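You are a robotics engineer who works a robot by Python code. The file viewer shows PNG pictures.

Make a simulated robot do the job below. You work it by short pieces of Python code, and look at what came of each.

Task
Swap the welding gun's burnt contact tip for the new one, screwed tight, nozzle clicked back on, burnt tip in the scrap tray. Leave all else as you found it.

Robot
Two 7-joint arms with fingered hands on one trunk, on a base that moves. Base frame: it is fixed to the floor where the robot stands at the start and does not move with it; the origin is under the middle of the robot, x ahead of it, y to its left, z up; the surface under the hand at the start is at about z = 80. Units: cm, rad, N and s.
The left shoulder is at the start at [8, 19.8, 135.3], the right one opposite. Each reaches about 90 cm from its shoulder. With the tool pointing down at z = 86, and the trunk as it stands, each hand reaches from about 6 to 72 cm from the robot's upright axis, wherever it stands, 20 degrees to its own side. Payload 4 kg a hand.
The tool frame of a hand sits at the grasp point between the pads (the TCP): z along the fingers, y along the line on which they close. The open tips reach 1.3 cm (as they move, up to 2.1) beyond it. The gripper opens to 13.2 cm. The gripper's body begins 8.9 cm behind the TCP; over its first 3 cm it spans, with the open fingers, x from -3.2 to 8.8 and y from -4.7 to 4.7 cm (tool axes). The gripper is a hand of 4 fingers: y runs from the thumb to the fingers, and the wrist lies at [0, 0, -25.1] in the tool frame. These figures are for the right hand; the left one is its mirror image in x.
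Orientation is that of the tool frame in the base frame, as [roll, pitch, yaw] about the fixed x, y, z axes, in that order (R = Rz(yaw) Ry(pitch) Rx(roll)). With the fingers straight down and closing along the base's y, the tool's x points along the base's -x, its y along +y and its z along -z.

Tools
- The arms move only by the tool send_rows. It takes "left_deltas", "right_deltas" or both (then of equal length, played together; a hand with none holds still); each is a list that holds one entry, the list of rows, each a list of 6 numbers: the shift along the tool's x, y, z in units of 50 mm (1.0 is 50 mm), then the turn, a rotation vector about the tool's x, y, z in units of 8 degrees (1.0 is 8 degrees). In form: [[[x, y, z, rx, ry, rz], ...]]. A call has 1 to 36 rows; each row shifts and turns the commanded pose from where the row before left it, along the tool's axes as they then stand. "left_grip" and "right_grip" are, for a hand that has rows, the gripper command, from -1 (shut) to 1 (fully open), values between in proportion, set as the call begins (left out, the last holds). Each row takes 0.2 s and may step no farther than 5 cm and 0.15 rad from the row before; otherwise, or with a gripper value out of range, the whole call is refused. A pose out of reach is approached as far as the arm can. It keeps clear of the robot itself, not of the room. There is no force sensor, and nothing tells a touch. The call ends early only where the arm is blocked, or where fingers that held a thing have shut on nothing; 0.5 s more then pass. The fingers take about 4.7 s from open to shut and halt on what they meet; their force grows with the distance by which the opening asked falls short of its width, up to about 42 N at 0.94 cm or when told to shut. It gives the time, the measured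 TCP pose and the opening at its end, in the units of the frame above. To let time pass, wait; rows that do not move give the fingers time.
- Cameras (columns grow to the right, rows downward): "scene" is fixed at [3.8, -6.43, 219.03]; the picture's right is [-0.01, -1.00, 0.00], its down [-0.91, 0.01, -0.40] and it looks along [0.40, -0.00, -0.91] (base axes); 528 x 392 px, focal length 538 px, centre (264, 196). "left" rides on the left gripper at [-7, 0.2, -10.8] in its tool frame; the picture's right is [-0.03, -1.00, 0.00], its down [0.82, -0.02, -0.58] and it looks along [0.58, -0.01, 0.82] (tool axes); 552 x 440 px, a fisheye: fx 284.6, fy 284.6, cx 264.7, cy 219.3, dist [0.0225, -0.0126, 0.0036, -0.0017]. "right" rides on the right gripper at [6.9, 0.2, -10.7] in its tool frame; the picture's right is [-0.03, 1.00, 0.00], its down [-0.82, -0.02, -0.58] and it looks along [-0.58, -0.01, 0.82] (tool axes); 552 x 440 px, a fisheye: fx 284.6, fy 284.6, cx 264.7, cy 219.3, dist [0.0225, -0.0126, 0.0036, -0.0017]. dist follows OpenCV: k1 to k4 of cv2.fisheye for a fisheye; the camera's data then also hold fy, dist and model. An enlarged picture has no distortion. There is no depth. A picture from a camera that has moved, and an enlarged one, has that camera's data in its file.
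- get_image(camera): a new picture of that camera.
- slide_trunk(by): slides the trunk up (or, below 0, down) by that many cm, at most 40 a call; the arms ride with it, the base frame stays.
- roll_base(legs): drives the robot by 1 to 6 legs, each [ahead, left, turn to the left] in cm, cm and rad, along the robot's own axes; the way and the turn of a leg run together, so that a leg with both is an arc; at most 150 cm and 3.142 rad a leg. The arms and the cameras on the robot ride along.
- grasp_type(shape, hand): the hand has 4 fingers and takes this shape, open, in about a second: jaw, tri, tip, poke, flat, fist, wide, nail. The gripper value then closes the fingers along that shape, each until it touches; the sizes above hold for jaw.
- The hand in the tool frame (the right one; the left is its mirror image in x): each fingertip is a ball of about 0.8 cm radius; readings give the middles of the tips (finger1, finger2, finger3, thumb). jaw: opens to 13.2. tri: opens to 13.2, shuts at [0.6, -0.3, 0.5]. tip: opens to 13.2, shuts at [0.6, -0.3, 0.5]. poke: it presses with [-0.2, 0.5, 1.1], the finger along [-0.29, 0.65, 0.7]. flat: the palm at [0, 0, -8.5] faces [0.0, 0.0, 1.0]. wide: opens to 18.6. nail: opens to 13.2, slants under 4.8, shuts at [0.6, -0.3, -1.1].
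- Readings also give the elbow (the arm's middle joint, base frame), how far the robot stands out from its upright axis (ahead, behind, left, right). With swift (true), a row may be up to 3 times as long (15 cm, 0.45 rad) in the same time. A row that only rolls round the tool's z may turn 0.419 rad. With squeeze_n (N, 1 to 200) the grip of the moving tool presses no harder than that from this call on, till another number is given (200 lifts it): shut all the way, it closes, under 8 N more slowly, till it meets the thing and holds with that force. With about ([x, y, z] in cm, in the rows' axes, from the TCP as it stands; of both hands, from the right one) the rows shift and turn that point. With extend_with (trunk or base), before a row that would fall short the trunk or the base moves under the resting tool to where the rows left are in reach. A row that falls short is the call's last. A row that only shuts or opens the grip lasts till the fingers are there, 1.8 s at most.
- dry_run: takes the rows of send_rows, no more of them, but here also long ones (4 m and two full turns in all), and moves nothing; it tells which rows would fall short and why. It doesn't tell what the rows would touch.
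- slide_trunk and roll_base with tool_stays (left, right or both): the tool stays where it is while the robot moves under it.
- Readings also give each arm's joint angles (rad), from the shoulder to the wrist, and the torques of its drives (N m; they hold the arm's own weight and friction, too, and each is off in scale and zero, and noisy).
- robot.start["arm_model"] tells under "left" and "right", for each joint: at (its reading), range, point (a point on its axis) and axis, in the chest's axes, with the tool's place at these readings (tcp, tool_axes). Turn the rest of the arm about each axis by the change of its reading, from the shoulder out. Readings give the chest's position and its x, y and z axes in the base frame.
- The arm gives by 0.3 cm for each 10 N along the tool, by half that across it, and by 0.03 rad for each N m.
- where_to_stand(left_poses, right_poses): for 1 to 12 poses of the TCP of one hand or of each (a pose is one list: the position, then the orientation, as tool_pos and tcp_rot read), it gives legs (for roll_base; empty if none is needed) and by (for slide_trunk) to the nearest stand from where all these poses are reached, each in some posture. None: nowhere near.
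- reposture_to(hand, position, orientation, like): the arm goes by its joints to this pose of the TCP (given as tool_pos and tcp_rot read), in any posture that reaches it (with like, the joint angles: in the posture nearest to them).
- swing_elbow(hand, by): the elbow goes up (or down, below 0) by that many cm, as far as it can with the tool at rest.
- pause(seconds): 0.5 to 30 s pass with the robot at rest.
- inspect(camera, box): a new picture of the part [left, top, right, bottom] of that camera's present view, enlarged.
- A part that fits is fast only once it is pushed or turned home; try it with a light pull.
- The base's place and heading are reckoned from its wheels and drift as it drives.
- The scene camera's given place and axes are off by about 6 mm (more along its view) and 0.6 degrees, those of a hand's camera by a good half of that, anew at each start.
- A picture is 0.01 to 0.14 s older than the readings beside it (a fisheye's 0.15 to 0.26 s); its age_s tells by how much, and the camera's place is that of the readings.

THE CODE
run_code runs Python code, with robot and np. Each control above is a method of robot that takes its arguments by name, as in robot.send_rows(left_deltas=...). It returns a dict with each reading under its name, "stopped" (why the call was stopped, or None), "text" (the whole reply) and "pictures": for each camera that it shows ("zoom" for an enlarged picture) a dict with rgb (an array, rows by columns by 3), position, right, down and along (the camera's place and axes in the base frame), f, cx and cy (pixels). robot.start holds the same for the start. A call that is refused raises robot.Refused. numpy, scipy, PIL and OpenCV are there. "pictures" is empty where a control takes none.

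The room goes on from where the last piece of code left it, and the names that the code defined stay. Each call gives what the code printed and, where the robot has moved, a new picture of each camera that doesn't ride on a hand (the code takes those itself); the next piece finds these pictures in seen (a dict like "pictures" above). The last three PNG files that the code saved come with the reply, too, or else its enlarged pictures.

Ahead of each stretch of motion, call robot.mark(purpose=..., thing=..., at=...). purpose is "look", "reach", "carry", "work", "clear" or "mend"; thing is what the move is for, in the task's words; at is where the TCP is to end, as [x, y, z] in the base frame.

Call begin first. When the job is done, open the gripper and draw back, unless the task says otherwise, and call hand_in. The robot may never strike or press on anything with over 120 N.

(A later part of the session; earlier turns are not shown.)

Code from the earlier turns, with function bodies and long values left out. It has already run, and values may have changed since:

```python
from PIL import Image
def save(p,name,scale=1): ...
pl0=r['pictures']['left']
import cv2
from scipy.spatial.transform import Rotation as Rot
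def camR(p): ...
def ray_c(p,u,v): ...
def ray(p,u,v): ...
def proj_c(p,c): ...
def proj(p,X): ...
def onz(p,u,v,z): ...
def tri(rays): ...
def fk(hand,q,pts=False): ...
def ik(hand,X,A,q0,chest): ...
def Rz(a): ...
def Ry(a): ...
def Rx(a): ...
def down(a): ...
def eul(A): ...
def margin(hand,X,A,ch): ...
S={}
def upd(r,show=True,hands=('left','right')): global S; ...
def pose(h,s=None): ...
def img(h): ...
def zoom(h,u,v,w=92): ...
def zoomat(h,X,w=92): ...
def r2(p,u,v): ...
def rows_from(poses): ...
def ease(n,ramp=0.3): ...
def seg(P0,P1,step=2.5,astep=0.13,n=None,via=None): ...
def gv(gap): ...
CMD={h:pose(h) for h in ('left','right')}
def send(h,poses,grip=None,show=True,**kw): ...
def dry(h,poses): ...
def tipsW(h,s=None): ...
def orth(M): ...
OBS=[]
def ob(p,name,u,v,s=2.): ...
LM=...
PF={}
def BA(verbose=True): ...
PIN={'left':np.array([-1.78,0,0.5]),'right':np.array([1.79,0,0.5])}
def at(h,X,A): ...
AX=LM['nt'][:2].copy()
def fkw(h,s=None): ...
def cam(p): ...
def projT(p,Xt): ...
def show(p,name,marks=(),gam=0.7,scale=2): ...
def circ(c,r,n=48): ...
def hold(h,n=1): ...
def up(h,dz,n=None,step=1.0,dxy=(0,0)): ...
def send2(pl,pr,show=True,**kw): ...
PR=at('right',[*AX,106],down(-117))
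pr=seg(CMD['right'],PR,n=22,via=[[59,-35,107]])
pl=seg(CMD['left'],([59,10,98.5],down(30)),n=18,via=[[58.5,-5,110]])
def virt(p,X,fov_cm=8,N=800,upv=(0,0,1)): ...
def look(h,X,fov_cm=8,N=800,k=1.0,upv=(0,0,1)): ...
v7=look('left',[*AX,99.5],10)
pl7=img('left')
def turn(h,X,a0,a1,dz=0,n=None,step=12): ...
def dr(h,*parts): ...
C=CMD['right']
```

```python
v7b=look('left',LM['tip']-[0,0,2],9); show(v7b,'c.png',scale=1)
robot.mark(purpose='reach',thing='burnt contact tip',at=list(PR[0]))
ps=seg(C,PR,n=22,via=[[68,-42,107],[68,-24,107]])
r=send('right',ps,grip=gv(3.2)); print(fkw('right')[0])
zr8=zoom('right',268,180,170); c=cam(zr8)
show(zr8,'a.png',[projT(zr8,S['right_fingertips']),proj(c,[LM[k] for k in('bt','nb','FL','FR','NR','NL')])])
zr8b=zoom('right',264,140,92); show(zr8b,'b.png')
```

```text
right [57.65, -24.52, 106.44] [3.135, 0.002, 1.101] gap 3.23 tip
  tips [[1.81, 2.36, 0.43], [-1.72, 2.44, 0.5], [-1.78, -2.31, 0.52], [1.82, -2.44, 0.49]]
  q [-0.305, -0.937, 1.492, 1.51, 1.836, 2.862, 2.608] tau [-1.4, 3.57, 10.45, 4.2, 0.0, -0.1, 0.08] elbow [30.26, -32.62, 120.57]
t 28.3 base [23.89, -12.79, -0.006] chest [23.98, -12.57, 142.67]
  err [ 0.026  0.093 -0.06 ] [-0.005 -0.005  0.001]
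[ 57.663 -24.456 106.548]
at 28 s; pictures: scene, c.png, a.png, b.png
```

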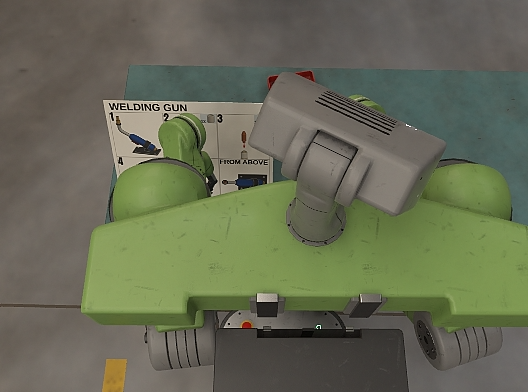

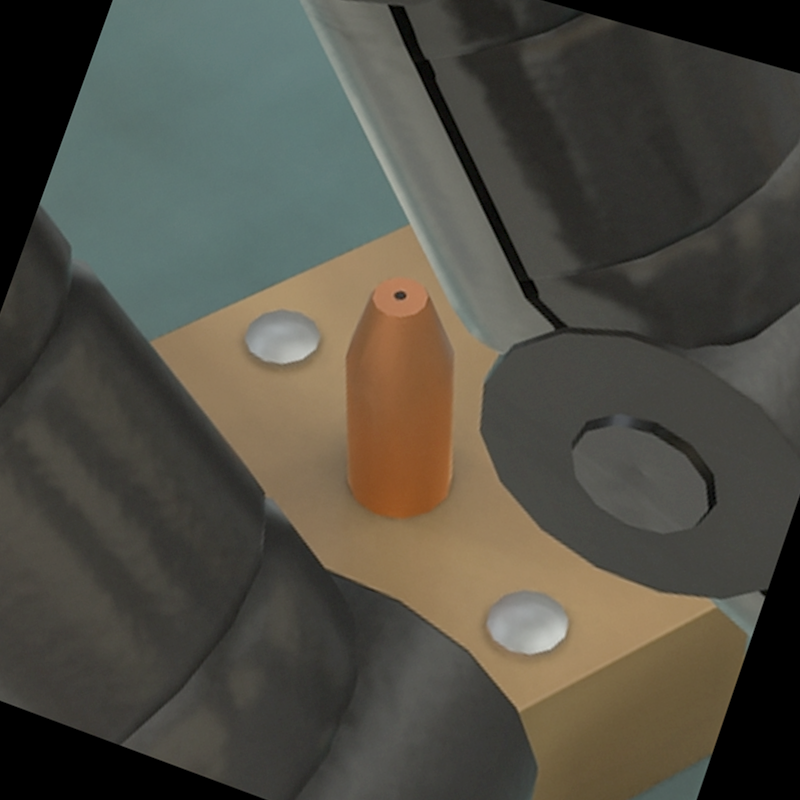

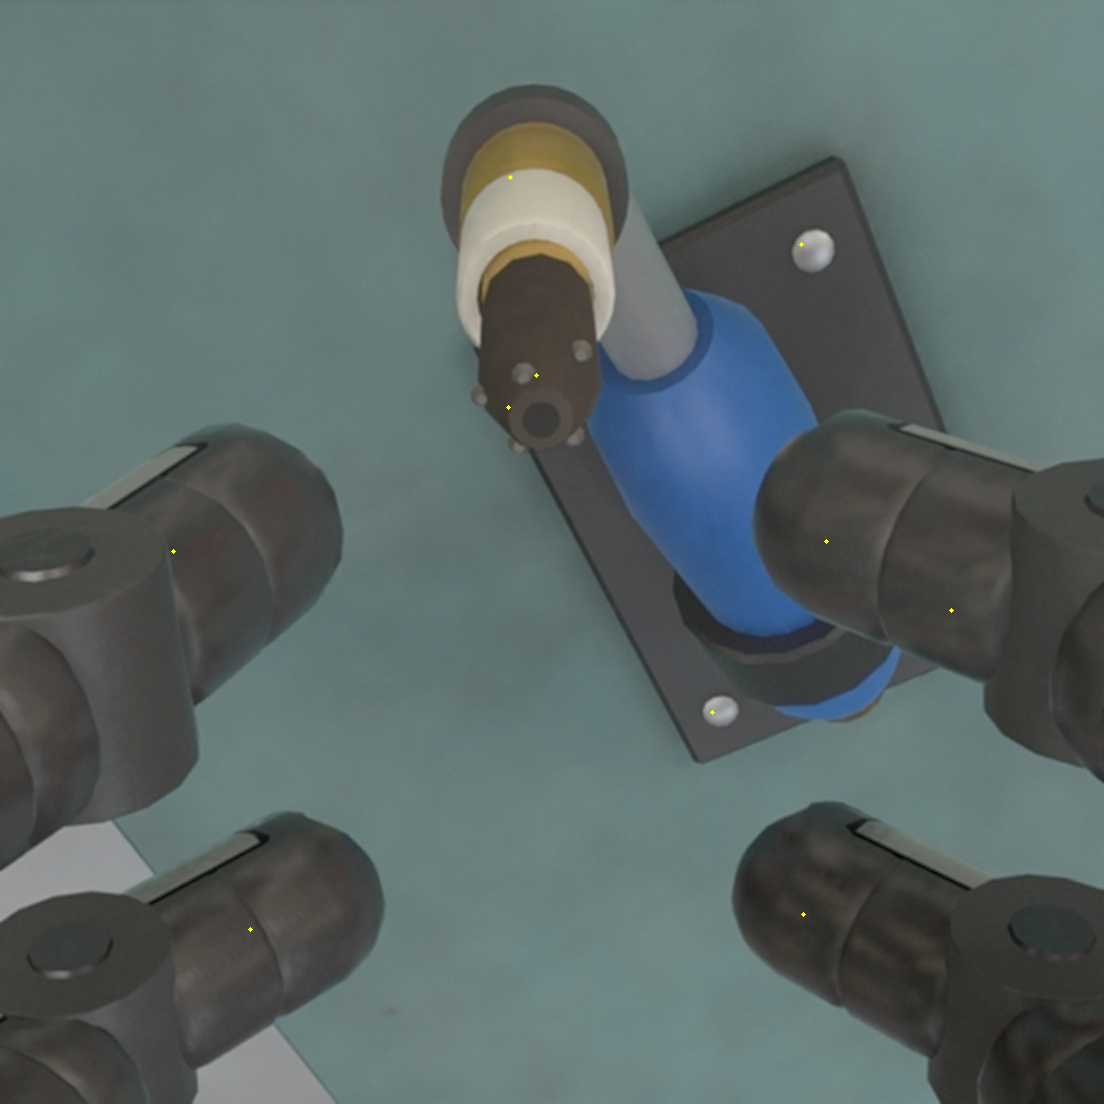

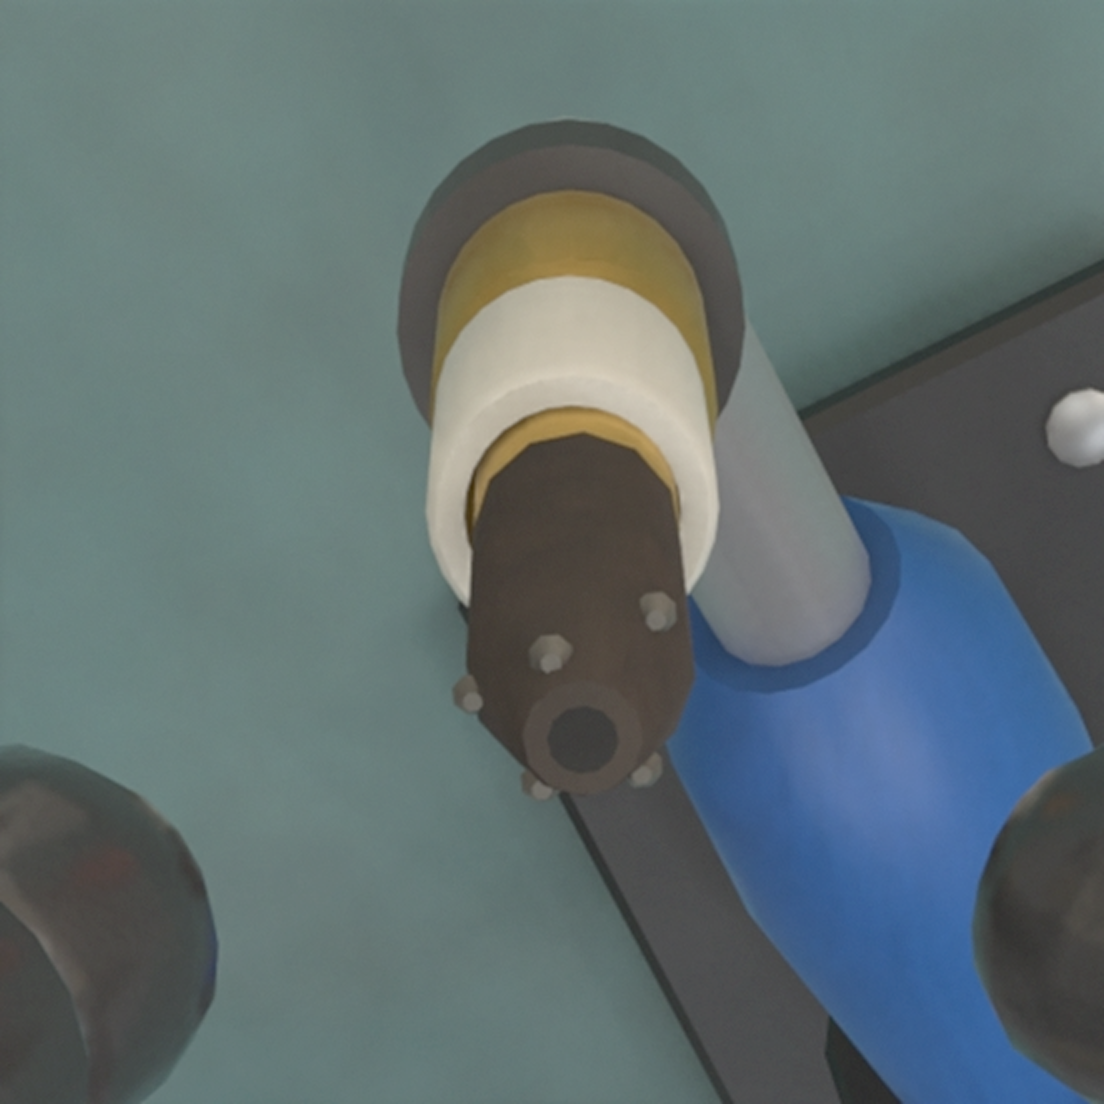

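```python
def obv(v,name,u,vv,s=2.):
    o,d=ray(v,u,vv); z=v['src']; m=proj_c(z,d@v['Rsrc']); OBS.append((z,name,m[0],m[1],s/2))
for v in (v7,v7b): v['Rsrc']=camR(cam(v['src']))
_look=look
def look(*a,**k):
    q=_look(*a,**k); q['Rsrc']=camR(cam(q['src'])); return q
obv(v7,'bt',402,132,4); obv(v7,'nb',400,692,4); obv(v7b,'tip',400,296)
ob(zr8,'FL',813,250);ob(zr8,'NR',720,711);ob(zr8b,'bt',582,739);ob(zr8b,'nb',571,325,4)
ob(zr8,'f3',223,543,7);ob(zr8,'f0',873,529,7);ob(zr8,'f2',283,912,7);ob(zr8,'f1',834,902,7)
BA()
def rel(h,X,s=None):
    t,A=PF.get((h,id(s or S)),pose(h,s)); return A.T@(np.array(X)-t)
print(rel('right',LM['bt']),rel('right',LM['nb']))
v8=look('left',[*AX,103],10); show(v8,'a.png',[proj(v8,tipsW('right'))],scale=1)
```

```text
cost 22.0 mountL [ 0.036  0.231  0.237  0.001 -0.002 -0.003] +- [0.057 0.042 0.078] 
 mountR [ 0.39  -0.187 -0.33   0.005 -0.001 -0.001] +- [0.066 0.042 0.091]
FL [ 61.419 -30.599  80.59 ] +- [0.051 0.053 0.13 ]
nb [ 58.417 -23.15   95.352] +- [0.044 0.058 0.13 ]
nt [ 58.417 -23.149 103.156] +- [0.044 0.059 0.092]
bt [ 58.415 -23.153 102.862] +- [0.044 0.059 0.095]
tip [51.843 -4.906 85.746] +- [0.074 0.068 0.114]
bNR [49.348 -8.312 82.765] +- [0.089 0.076 0.146]
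big [('left', 5.0, 'nb', [2.6, 1.0])]
last d [[-0.063  0.006  0.033  0.     0.001 -0.   ]
 [ 0.096  0.048  0.011 -0.001 -0.     0.   ]]
[ 1.487 -0.026  3.585] [ 1.509 -0.081 11.095]
at 28 s; pictures: a.png
```

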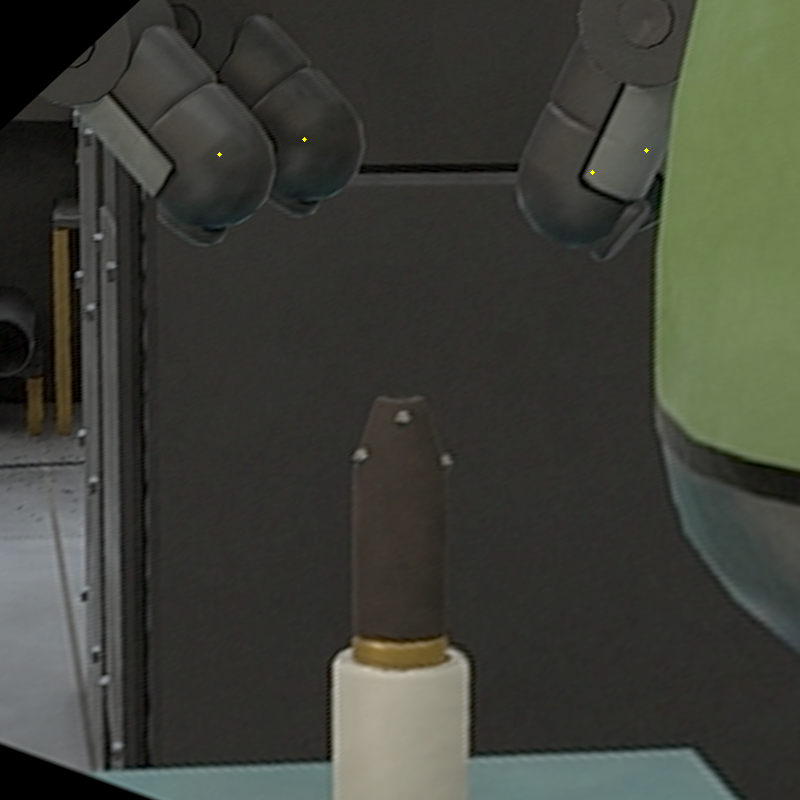

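```python
PIN['right']=np.array([1.81,-0.02,0.5])
t,A=CMD['right']; XR=t+A@np.array([1.49,-0.03,0.5+4.5]); print(XR)
GR=at('right',XR,down(-120))
robot.mark(purpose='reach',thing='burnt contact tip',at=list(GR[0]))
r=send('right',seg(CMD['right'],GR,step=1.2,via=[GR[0]+[0,0,3.5]])); print(fkw('right')[0])
def tipmarks(z,top=-1.5):
    P=PIN['right']; return [projT(z,circ(P+[0,0,top],0.3,24)),projT(z,circ(P+[0,0,top+3],0.6)),projT(z,circ(P+[0,0,top+7.5],1.2)),projT(z,z['S']['right_fingertips'])]
zr9=zoom('right',266,170,120); show(zr9,'a.png',tipmarks(zr9))
v9=look('left',[*AX,101],7); show(v9,'b.png',[proj(v9,tipsW('right'))],scale=1)
```

```text
[ 58.274 -23.271 101.5  ]
right [57.53, -24.87, 102.08] [3.14, 0.002, 1.048] gap 3.23 tip
  tips [[1.81, 2.36, 0.43], [-1.72, 2.44, 0.5], [-1.78, -2.31, 0.52], [1.82, -2.44, 0.49]]
  q [-0.295, -0.782, 1.171, 1.649, 1.918, 2.779, 2.733] tau [-1.32, 4.08, 9.76, 4.65, -0.04, -0.12, 0.03] elbow [29.77, -32.9, 116.73]
t 30.2 base [23.89, -12.79, -0.006] chest [23.99, -12.57, 142.67]
  err [ 0.144 -0.021  0.08 ] [-0.003 -0.     0.001]
[ 57.385 -24.709 102.004]
at 30 s; pictures: scene, a.png, b.png
```

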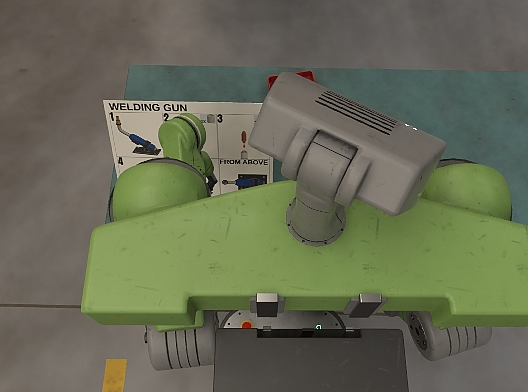

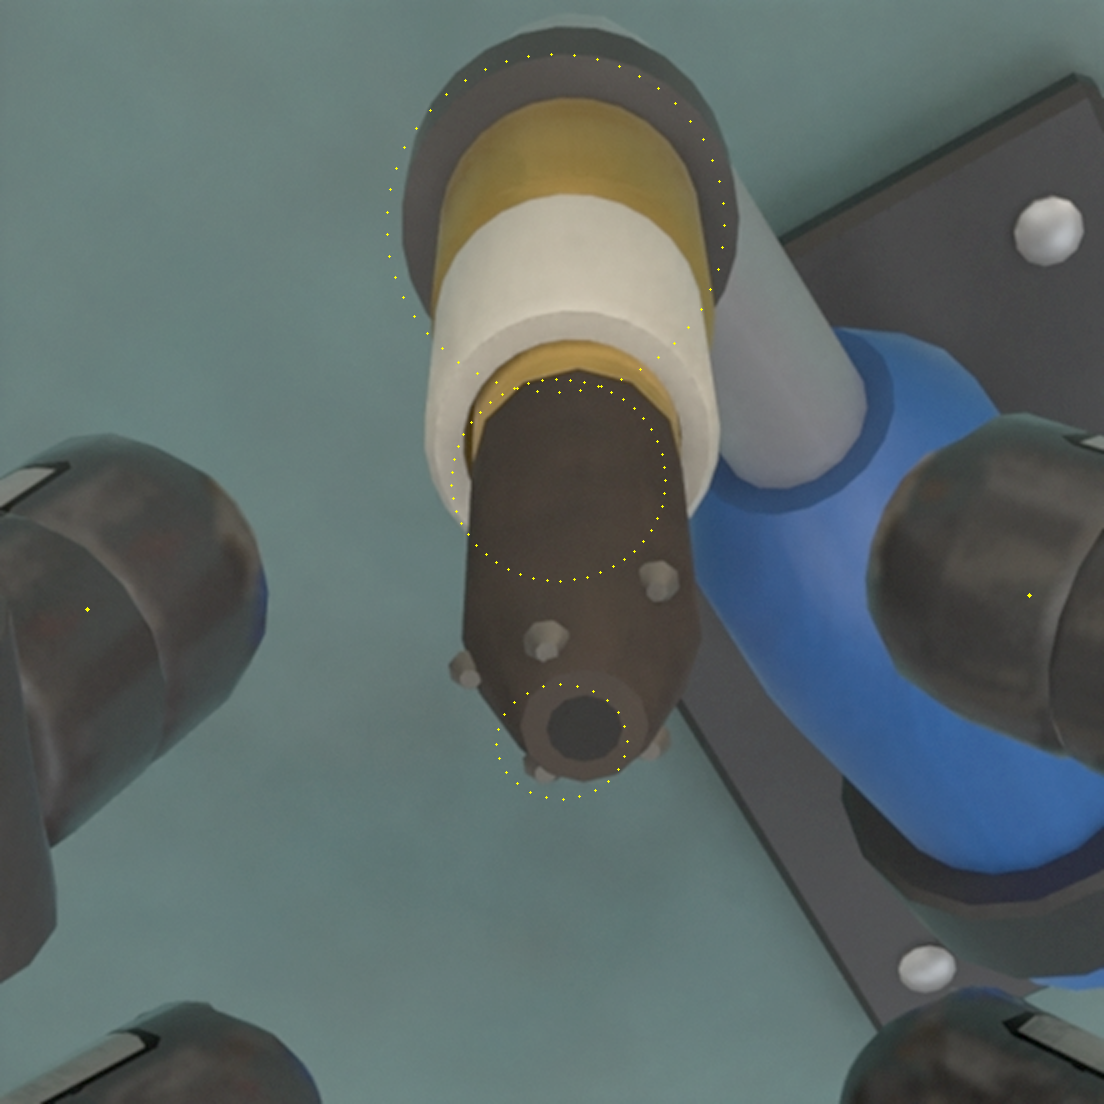

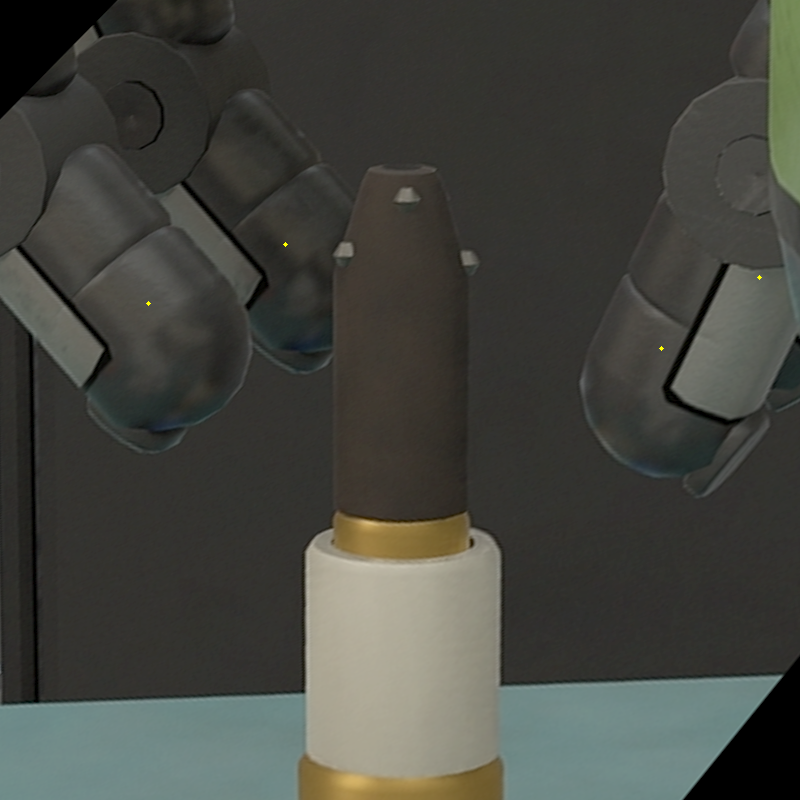

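```python
ob(zr9,'FL',1049,231);ob(zr9,'NR',927,969);ob(zr9,'bt',585,728);ob(zr9,'nb',570,226,4)
t,A=CMD['right']; XR=XR+A@np.array([0.10,0.07,-0.05]); print(XR)
r=send('right',seg(CMD['right'],at('right',XR,down(-120)),n=2)+[at('right',XR,down(-120))]*8,grip=-1,squeeze_n=35); print(fkw('right')[0])
def both(name='a.png',zc=101,fov=7):
    z=zoom('right',266,170,120); a=show(z,None,tipmarks(z,-1.65)); v=look('left',[*AX,zc],fov); b=show(v,None,scale=1)
    Image.fromarray(np.hstack([cv2.resize(a,(800,800),interpolation=cv2.INTER_AREA),b])).save(name); return z,v
z10,v10=both()
```

```text
[ 58.384 -23.22  101.55 ]
right [57.37, -24.74, 102.04] [3.14, 0.007, 1.049] gap 0.59 tip
  tips [[1.79, 1.1, 0.42], [-1.8, 0.46, 0.42], [-1.83, -0.38, 0.42], [1.72, -0.88, 0.42]]
  q [-0.295, -0.782, 1.171, 1.648, 1.916, 2.779, 2.731] tau [-1.18, 6.68, 12.57, 6.39, -0.25, -0.32, 0.16] elbow [29.77, -32.9, 116.73]
t 34.0 base [23.89, -12.79, -0.006] chest [23.97, -12.58, 142.67]
  err [-0.127  0.057 -0.01 ] [-0.007  0.002  0.002]
[ 57.383 -24.756 101.976]
at 34 s; pictures: scene, a.png
```

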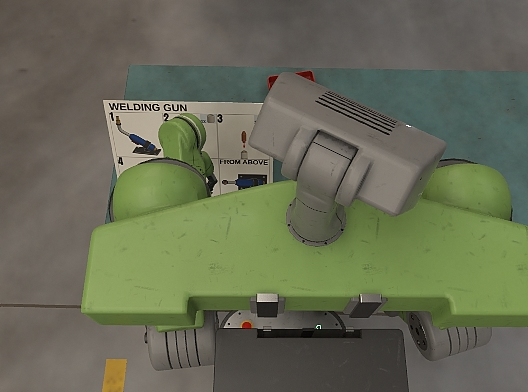

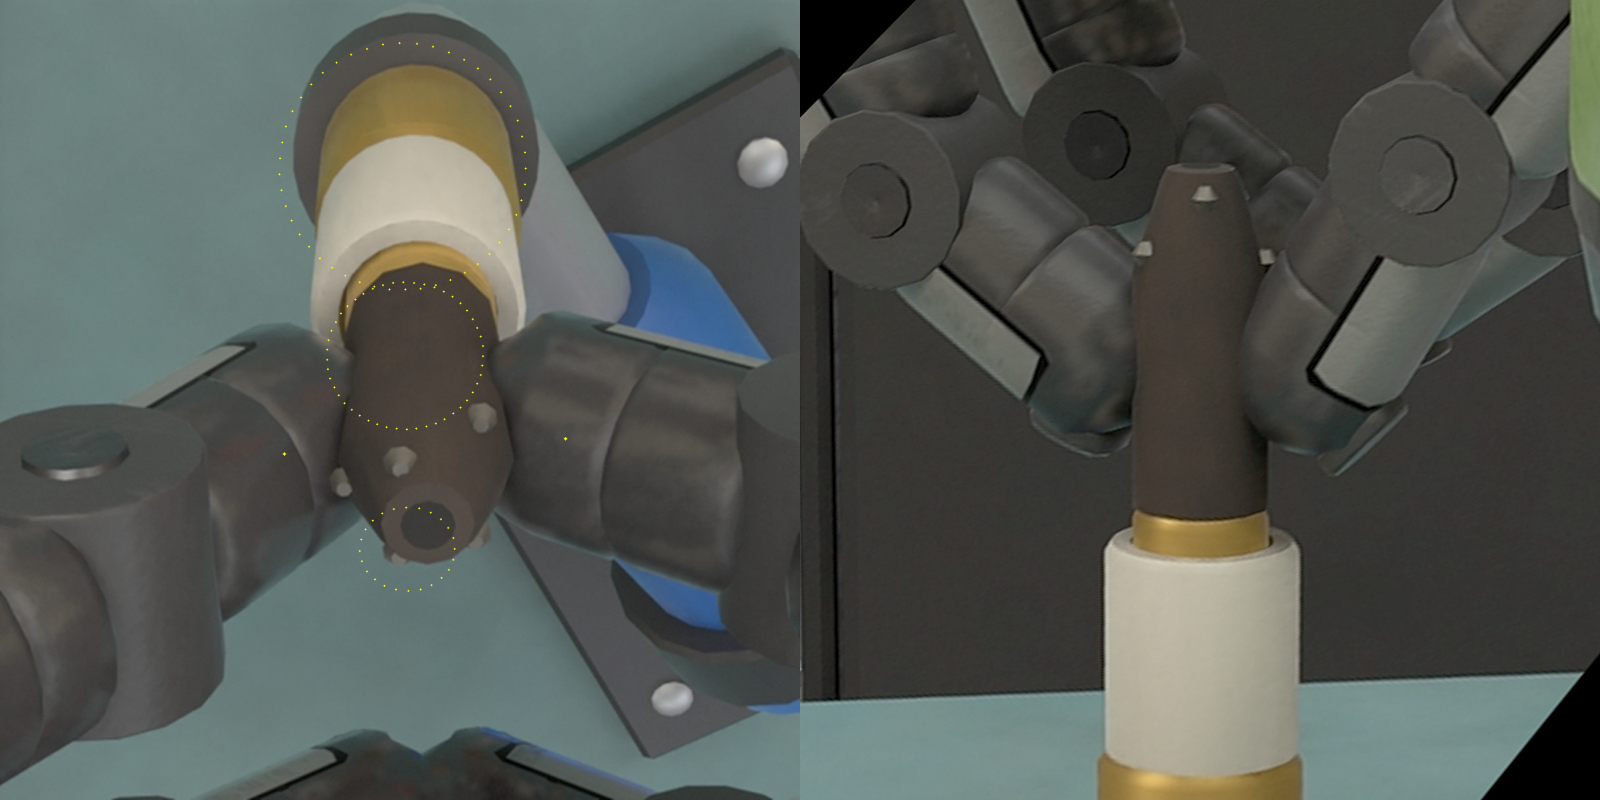

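```python
def turn(h,X,a0,a1,dz=0,step=8.4):
    n=int(max(2,np.ceil(abs(a1-a0)/step+1))); v=np.ones(n); v[0]=v[-1]=0.5; ss=np.r_[0,np.cumsum(v)/v.sum()]
    return [at(h,np.array(X)+[0,0,dz*s],down(a0+(a1-a0)*s)) for s in ss]
robot.mark(purpose='work',thing='burnt contact tip',at=list(at('right',XR,down(-30))[0]))
r=send('right',turn('right',XR,-120,-30,dz=0.05)); XR[2]+=0.05
def pinfk(h='right',s=None): x,a=fkw(h,s); return x+a@PIN[h]
print(pinfk(),pinfk(s=z10['S']))
z11,v11=both()
```

```text
right [60.25, -24.08, 102.01] [-3.141, 0.007, 2.616] gap 0.59 tip
  tips [[1.88, 1.08, 0.26], [-1.8, 0.46, 0.42], [-1.83, -0.38, 0.42], [1.72, -0.88, 0.42]]
  q [-0.293, -0.85, 1.424, 1.368, 2.138, 2.512, 1.388] tau [-2.08, 5.14, 11.93, 5.98, 0.66, 0.61, 0.07] elbow [31.48, -32.38, 119.47]
t 36.8 base [23.89, -12.79, -0.006] chest [24.03, -12.57, 142.69]
  err [ 0.288  0.027 -0.09 ] [-0.004 -0.006 -0.002]
[ 58.495 -23.224 101.549] [ 58.269 -23.181 101.467]
at 37 s; pictures: scene, a.png
```

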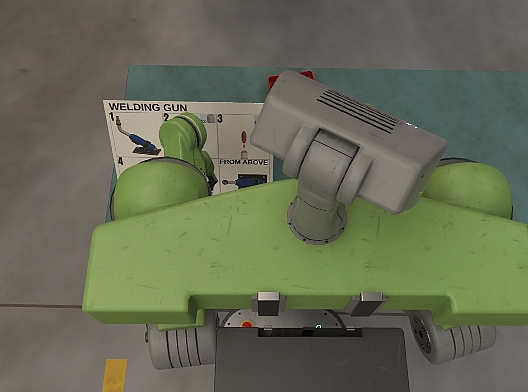

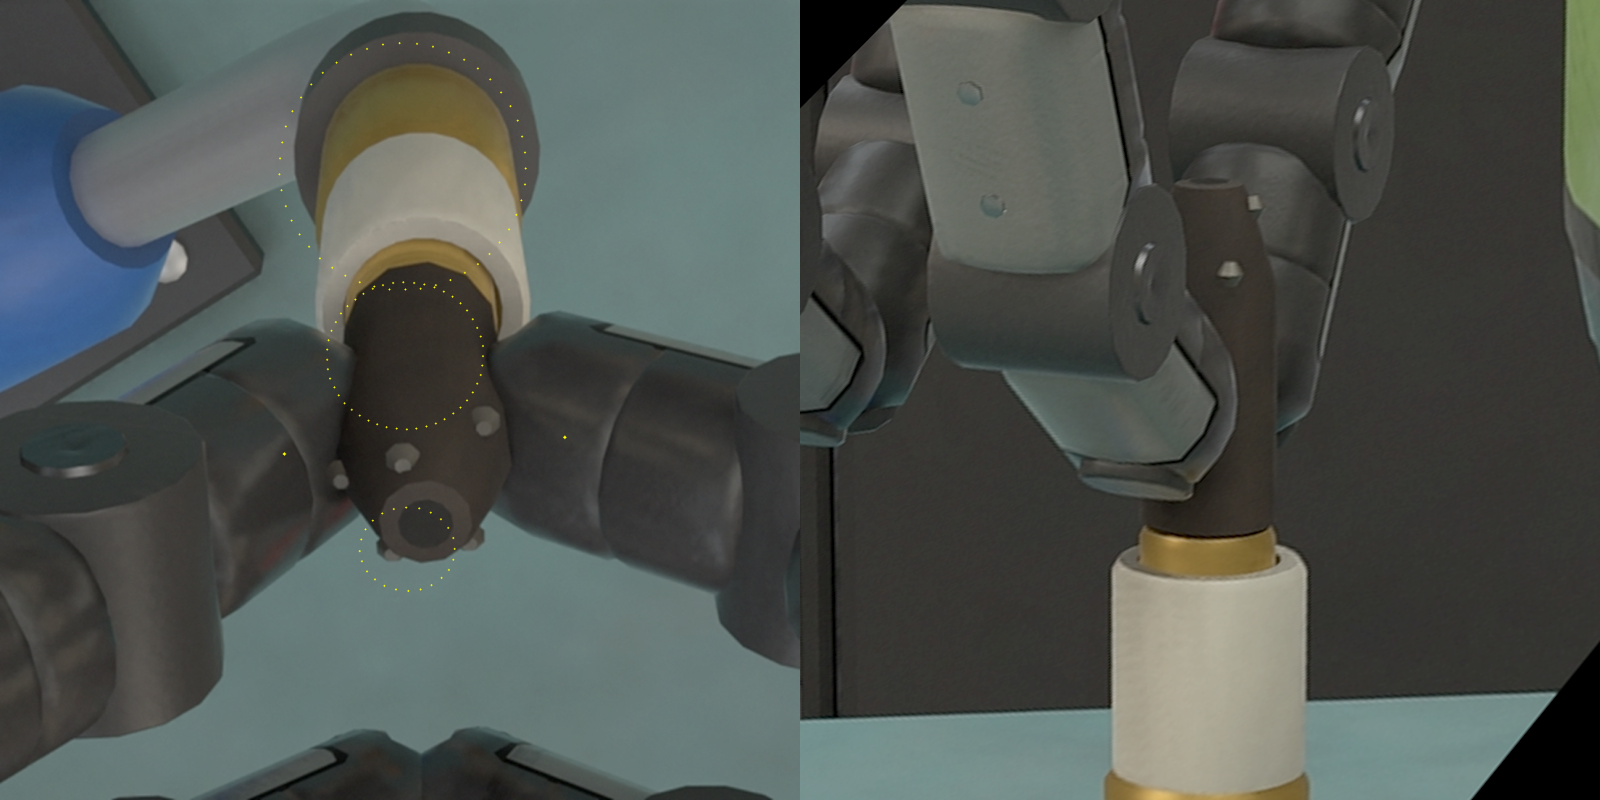

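```python
PIN['right']=np.array([1.90,0.08,0.5]); XR[:2]=[58.43,-23.24]
LP=PF[('left',id(v7['src']['S']))]
def side(zc=101,fov=7,X=None):
    PF[('left',id(S))]=LP; return look('left',[58.42,-23.15,zc] if X is None else X,fov)
def both(name='a.png',zc=101,fov=7,top=-1.65):
    z=zoom('right',266,170,120); a=show(z,None,tipmarks(z,top)); v=side(zc,fov); b=show(v,None,scale=1)
    Image.fromarray(np.hstack([cv2.resize(a,(800,800),interpolation=cv2.INTER_AREA),b])).save(name); return z,v
ps=turn('right',XR,-30,212,dz=0.08); ps[0]=CMD['right']; print(dr('right',ps))
robot.mark(purpose='work',thing='burnt contact tip',at=list(ps[-1][0]))
r=send('right',ps); XR[2]+=0.08
print(pinfk()); z12,v12=both()
```

```text
every row is in reach
right [56.68, -24.18, 102.01] [-3.137, 0.001, 0.559] gap 0.58 tip
  tips [[1.73, 1.13, 0.41], [-1.8, 0.46, 0.42], [-1.83, -0.38, 0.42], [1.9, -0.86, 0.4]]
  q [-0.321, -1.171, 1.679, 1.328, 2.285, 2.327, -2.672] tau [-0.08, 3.81, 11.84, 5.91, -0.68, -0.73, 0.07] elbow [27.91, -33.49, 122.82]
t 43.2 base [23.89, -12.8, -0.006] chest [24.01, -12.52, 142.07]
  err [-0.096 -0.001 -0.17 ] [0.003 0.003 0.   ]
[ 58.273 -23.13  101.529]
at 43 s; pictures: scene, a.png
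```

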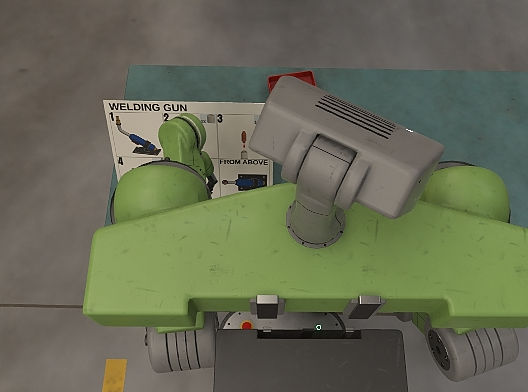

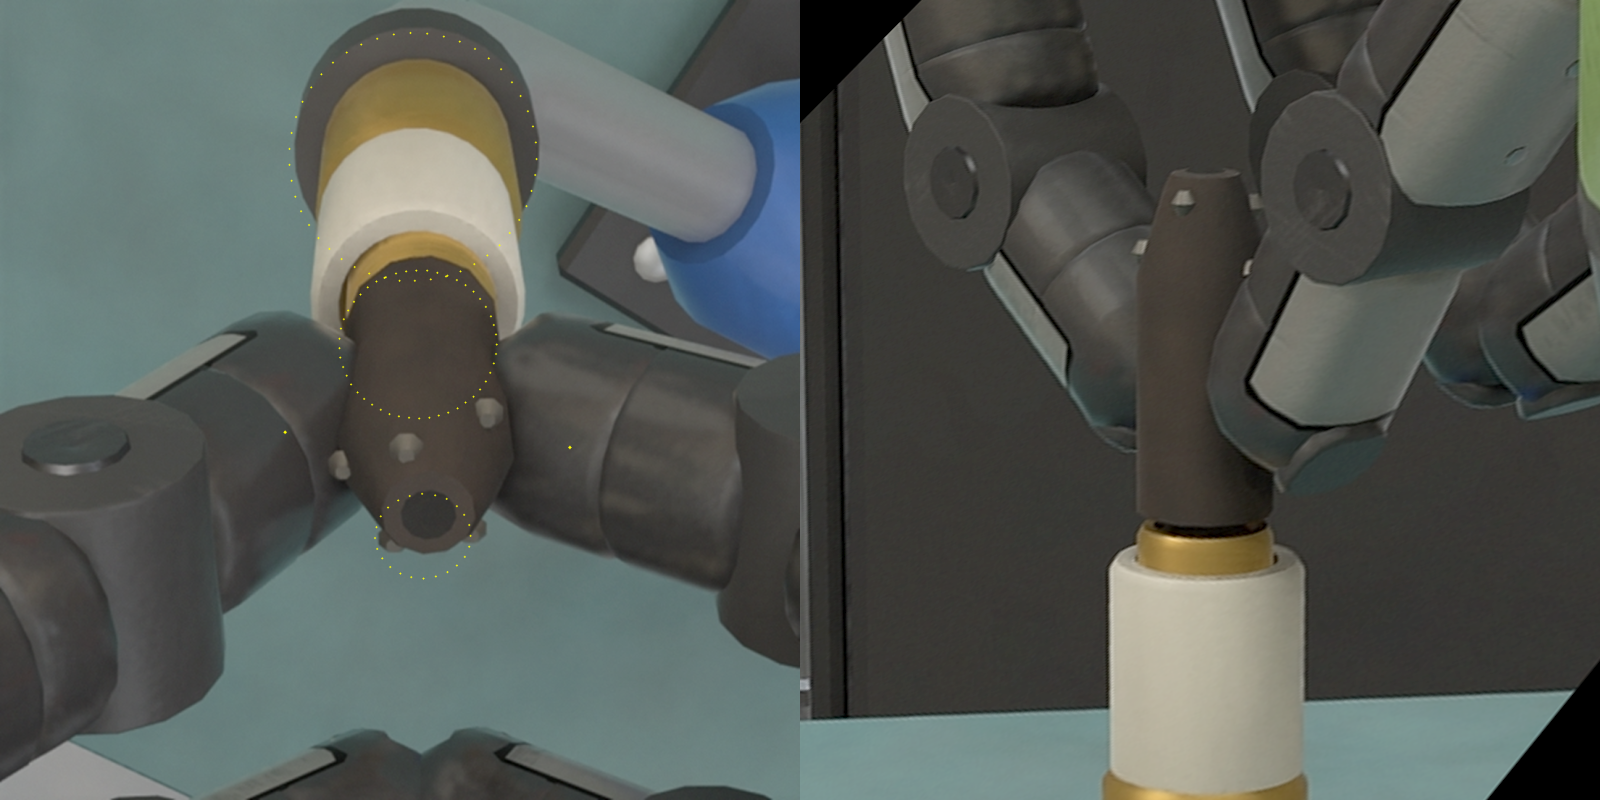

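```python
def spin(h,a0,a1,step=20,dryrun=False,**kw):
    n=int(np.ceil(abs(a1-a0)/step+1)); v=np.ones(n); v[0]=v[-1]=0.5; v*= (a1-a0)/v.sum()
    rows=[[0,0,0,0,0,float(-d/8)] for d in v]; a={h+'_deltas':[rows],'about':[float(x) for x in PIN[h]]}
    if dryrun:
        try: return robot.dry_run(**a)['text']
        except robot.Refused as e: return 'REF '+str(e)
    r=upd(robot.send_rows(**a,**kw),True,(h,)); t,A=CMD[h]; CMD[h]=at(h,t+A@PIN[h],Rz(a1-a0)@A)
    p,A=pose(h); print('  err',p-CMD[h][0],Rot.from_matrix(A@CMD[h][1].T).as_rotvec(),'pin',pinfk(h)); return r
print(spin('right',212,-122,dryrun=True))
robot.mark(purpose='work',thing='burnt contact tip',at=list(at('right',XR,down(-122))[0]))
r=send('right',hold('right'),grip=gv(2.7))
print(pinfk()); z13,v13=both()
```

```text
every row is in reach
right fingertips at the last pose, as now bent (base frame): [[59.2, -23.8, 101.7], [56.8, -26.5, 101.7], [56.0, -26.0, 101.7], [57.6, -22.6, 101.7]]
right [56.76, -24.01, 102.13] [-3.139, -0.001, 0.555] gap 2.65 tip
  tips [[1.78, 2.24, 0.51], [-1.87, 2.05, 0.54], [-1.85, -2.2, 0.44], [1.89, -2.16, 0.46]]
  q [-0.321, -1.173, 1.681, 1.332, 2.285, 2.327, -2.67] tau [-1.22, 3.57, 10.39, 5.27, -0.06, -0.09, 0.04] elbow [27.91, -33.49, 122.82]
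t 44.6 base [23.89, -12.79, -0.006] chest [24.01, -12.51, 142.06]
  err [-0.016  0.169 -0.05 ] [ 0.003  0.001 -0.004]
[ 58.342 -23.112 101.679]
at 45 s; pictures: scene, a.png
```

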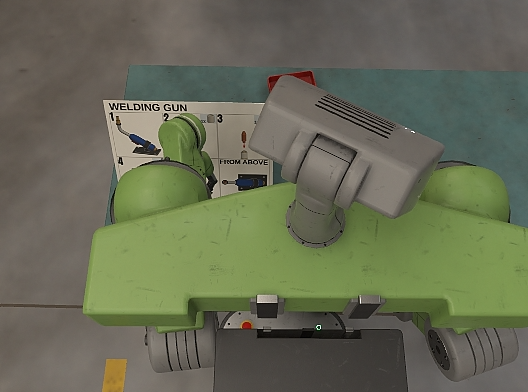

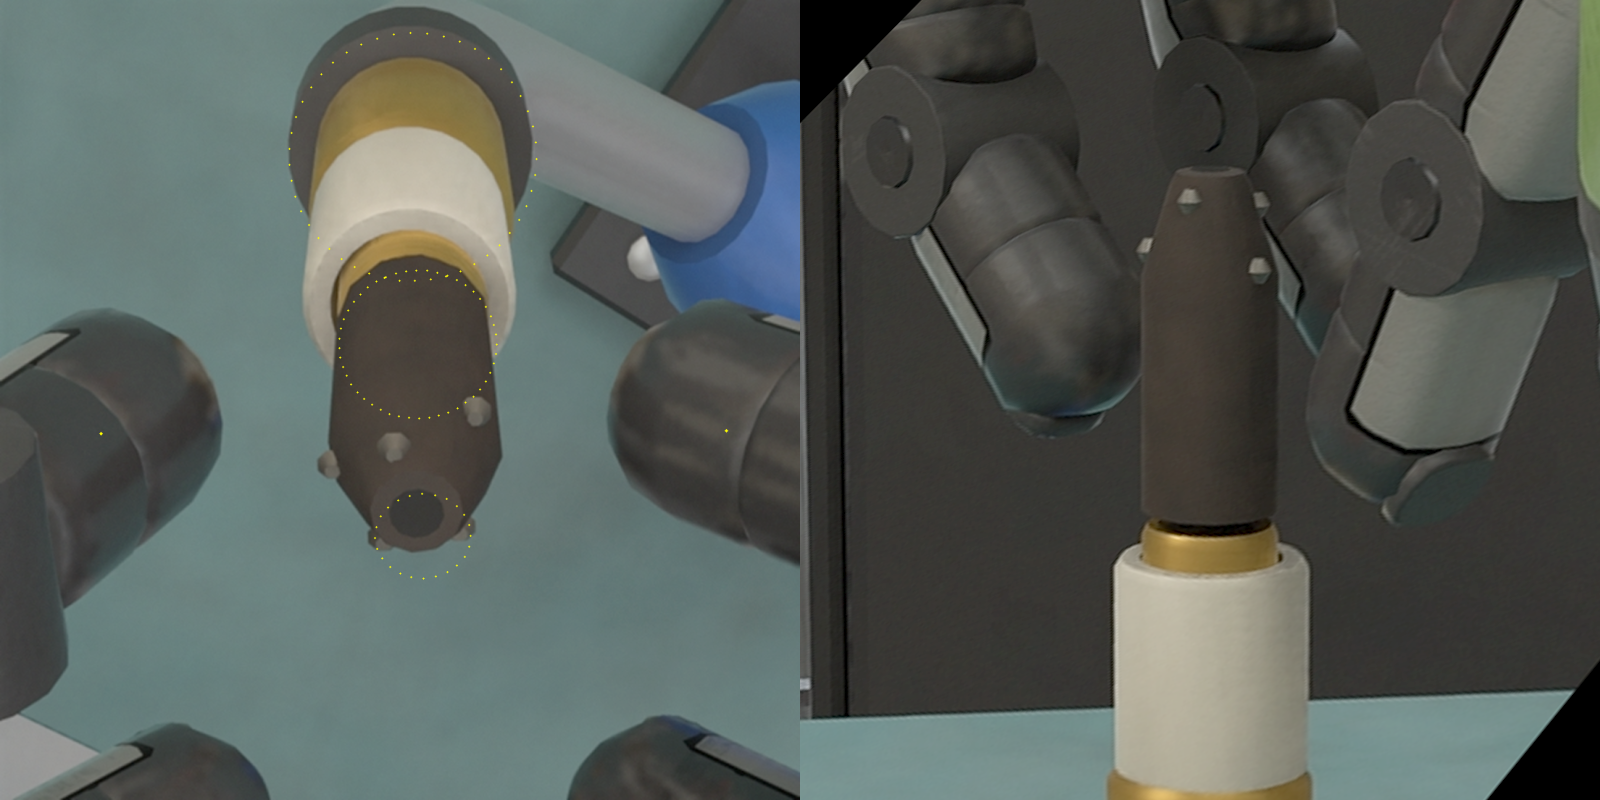

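```python
def rewind(h,X,a0,a1,step=20):
    sg=np.sign(a1-a0); t,A=CMD[h]; c0=t+A@PIN[h]
    d=A.T@(np.array(X)-c0)/5; n=int(np.ceil((abs(a1-a0)-16)/step)); v=[8*sg]+[(a1-a0-16*sg)/n]*n+[8*sg]
    rows=[[0,0,0,0,0,float(-x/8)] for x in v]; rows[0][:3]=[float(x) for x in d]
    r=upd(robot.send_rows(**{h+'_deltas':[rows],'about':[float(x) for x in PIN[h]]}),True,(h,)); CMD[h]=at(h,X,down(a1))
    p,A=pose(h); print('  err',p-CMD[h][0],Rot.from_matrix(A@CMD[h][1].T).as_rotvec(),'pin',pinfk(h)); return r
PIN['right']=np.array([1.85,0.06,0.5]); XR[:2]=[58.42,-23.26]
r=rewind('right',XR,212,-115)
z14,v14=both()
```

```text
Traceback (most recent call last):
  File "code30", line 9, in <module>
    r=rewind('right',XR,212,-115)
  File "code30", line 6, in rewind
    r=upd(robot.send_rows(**{h+'_deltas':[rows],'about':[float(x) for x in PIN[h]]}),True,(h,)); CMD[h]=at(h,X,down(a1))
          ~~~~~~~~~~~~~~~^^^^^^^^^^^^^^^^^^^^^^^^^^^^^^^^^^^^^^^^^^^^^^^^^^^^^^^^^^^
Refused: row 2 steps farther than a row can; nothing moved
at 45 s; pictures: scene
```

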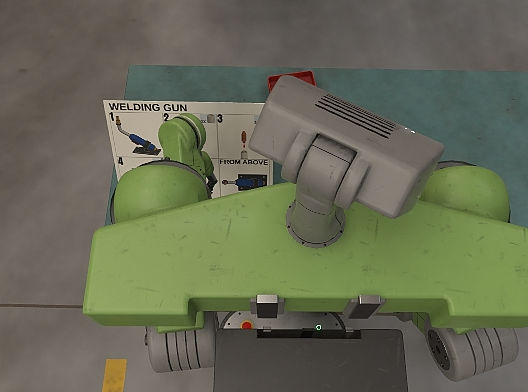

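```python
ps=turn('right',XR,212,-115,step=12); ps[0]=CMD['right']; print(len(ps),dr('right',ps))
r=send('right',ps,swift=True); print(pinfk())
z14,v14=both()
```

```text
30 every row is in reach
right [57.56, -24.92, 102.05] [3.139, 0.005, 1.124] gap 2.65 tip
  tips [[1.75, 2.12, 0.54], [-1.87, 2.05, 0.54], [-1.85, -2.2, 0.44], [1.88, -2.22, 0.52]]
  q [-0.291, -0.75, 1.134, 1.681, 1.822, 2.88, 2.557] tau [-0.85, 4.07, 9.86, 3.9, 0.05, -0.12, -0.04] elbow [29.95, -32.94, 116.0]
t 50.8 base [23.89, -12.79, -0.006] chest [23.97, -12.38, 142.44]
  err [-0.024 -0.009 -0.13 ] [-0.006 -0.    -0.01 ]
[ 58.32  -23.199 101.622]
at 51 s; pictures: scene, a.png
```

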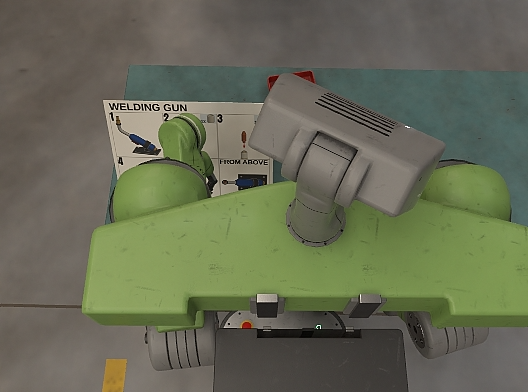

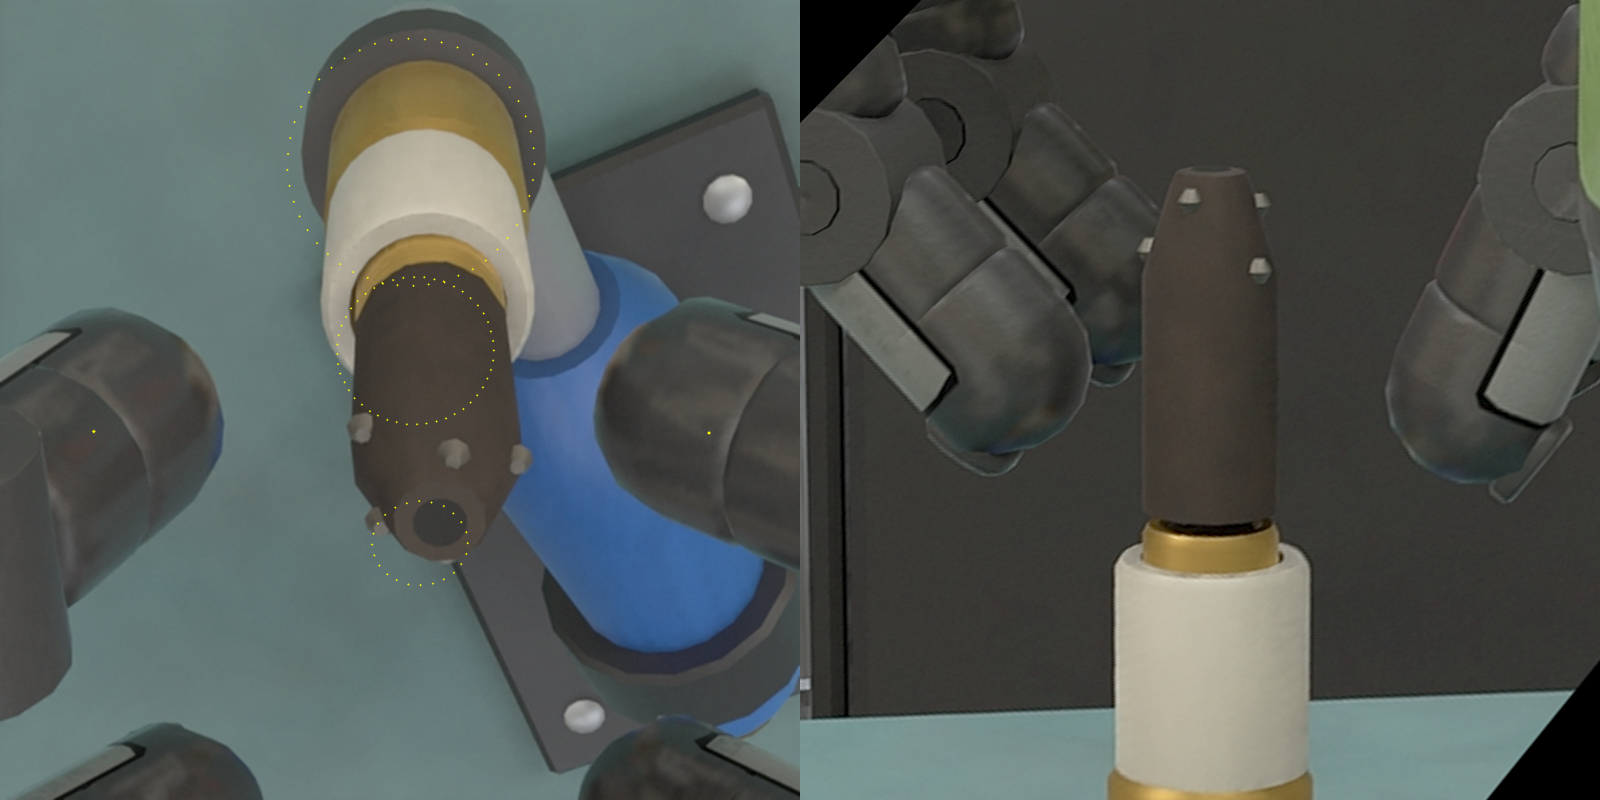

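```python
r=send('right',hold('right'),grip=-1,squeeze_n=30,show=False); print(S['right_fingertips'],S['right_finger_gap'])
XR[:2]=[58.46,-23.25]
ps=turn('right',XR,-115,218,dz=0.3,step=10); ps[0]=CMD['right']; print(len(ps),dr('right',ps))
robot.mark(purpose='work',thing='burnt contact tip',at=list(ps[-1][0]))
r=send('right',ps,swift=True); print(pinfk())
z15,v15=both()
```

```text
[[1.85, 1.16, 0.53], [-1.8, 0.53, 0.42], [-1.84, -0.36, 0.4], [1.84, -0.91, 0.39]] 0.36
36 every row is in reach
right [56.63, -24.58, 102.0] [-3.139, 0.005, 0.658] gap 0.39 tip
  tips [[1.74, 1.06, 0.5], [-1.83, 0.6, 0.39], [-1.81, -0.31, 0.31], [1.84, -0.91, 0.39]]
  q [-0.316, -1.021, 1.489, 1.464, 2.143, 2.517, -2.918] tau [-0.66, 6.07, 13.96, 6.87, -0.41, -0.99, 0.02] elbow [28.33, -33.19, 119.88]
t 60.2 base [23.89, -12.8, -0.006] chest [23.93, -12.53, 142.03]
  err [-0.335 -0.238 -0.48 ] [-0.001  0.006 -0.005]
[ 58.167 -23.193 101.694]
at 60 s; pictures: scene, a.png
```

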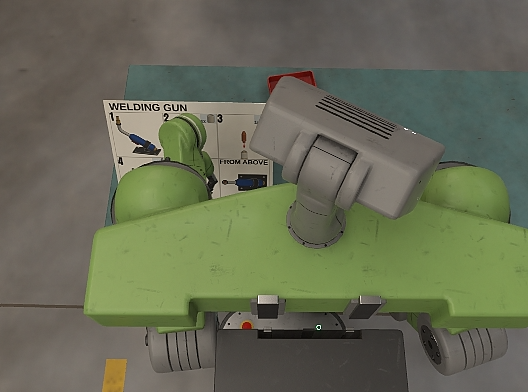

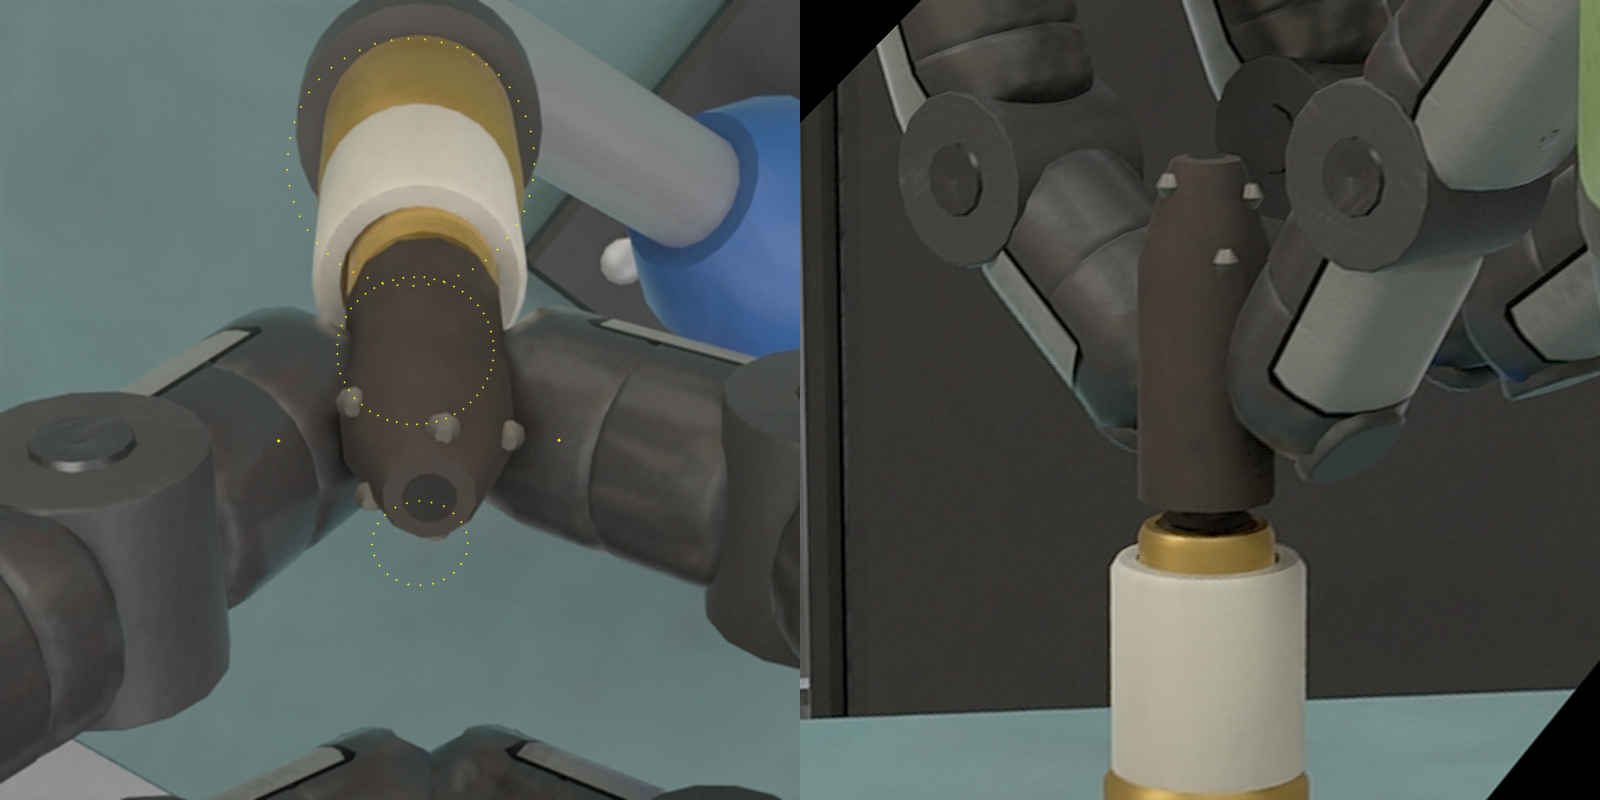

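```python
def regrip(X,a0,a1,gap=2.7):
    send('right',hold('right'),grip=gv(gap),show=False)
    ps=turn('right',X,a0,a1,step=12); ps[0]=CMD['right']; r=send('right',ps,swift=True); print(pinfk()); return r
XR=np.array([58.51,-23.16,101.80])
robot.mark(purpose='work',thing='burnt contact tip',at=list(at('right',XR,down(-120))[0]))
r=regrip(XR,218,-120)
z16,v16=both()
```

```text
right [57.64, -24.6, 102.26] [3.134, 0.004, 1.032] gap 2.67 tip
  tips [[1.85, 2.14, 0.46], [-1.81, 2.06, 0.47], [-1.73, -2.25, 0.54], [1.88, -2.26, 0.43]]
  q [-0.304, -0.749, 1.133, 1.686, 1.819, 2.88, 2.658] tau [-0.83, 4.12, 9.9, 4.19, 0.0, -0.09, 0.01] elbow [29.74, -32.96, 116.11]
t 68.2 base [23.89, -12.79, -0.006] chest [24.1, -12.52, 142.56]
  err [ 0.107  0.132 -0.04 ] [-0.007 -0.005 -0.015]
[ 58.464 -22.988 101.878]
at 68 s; pictures: scene, a.png
```

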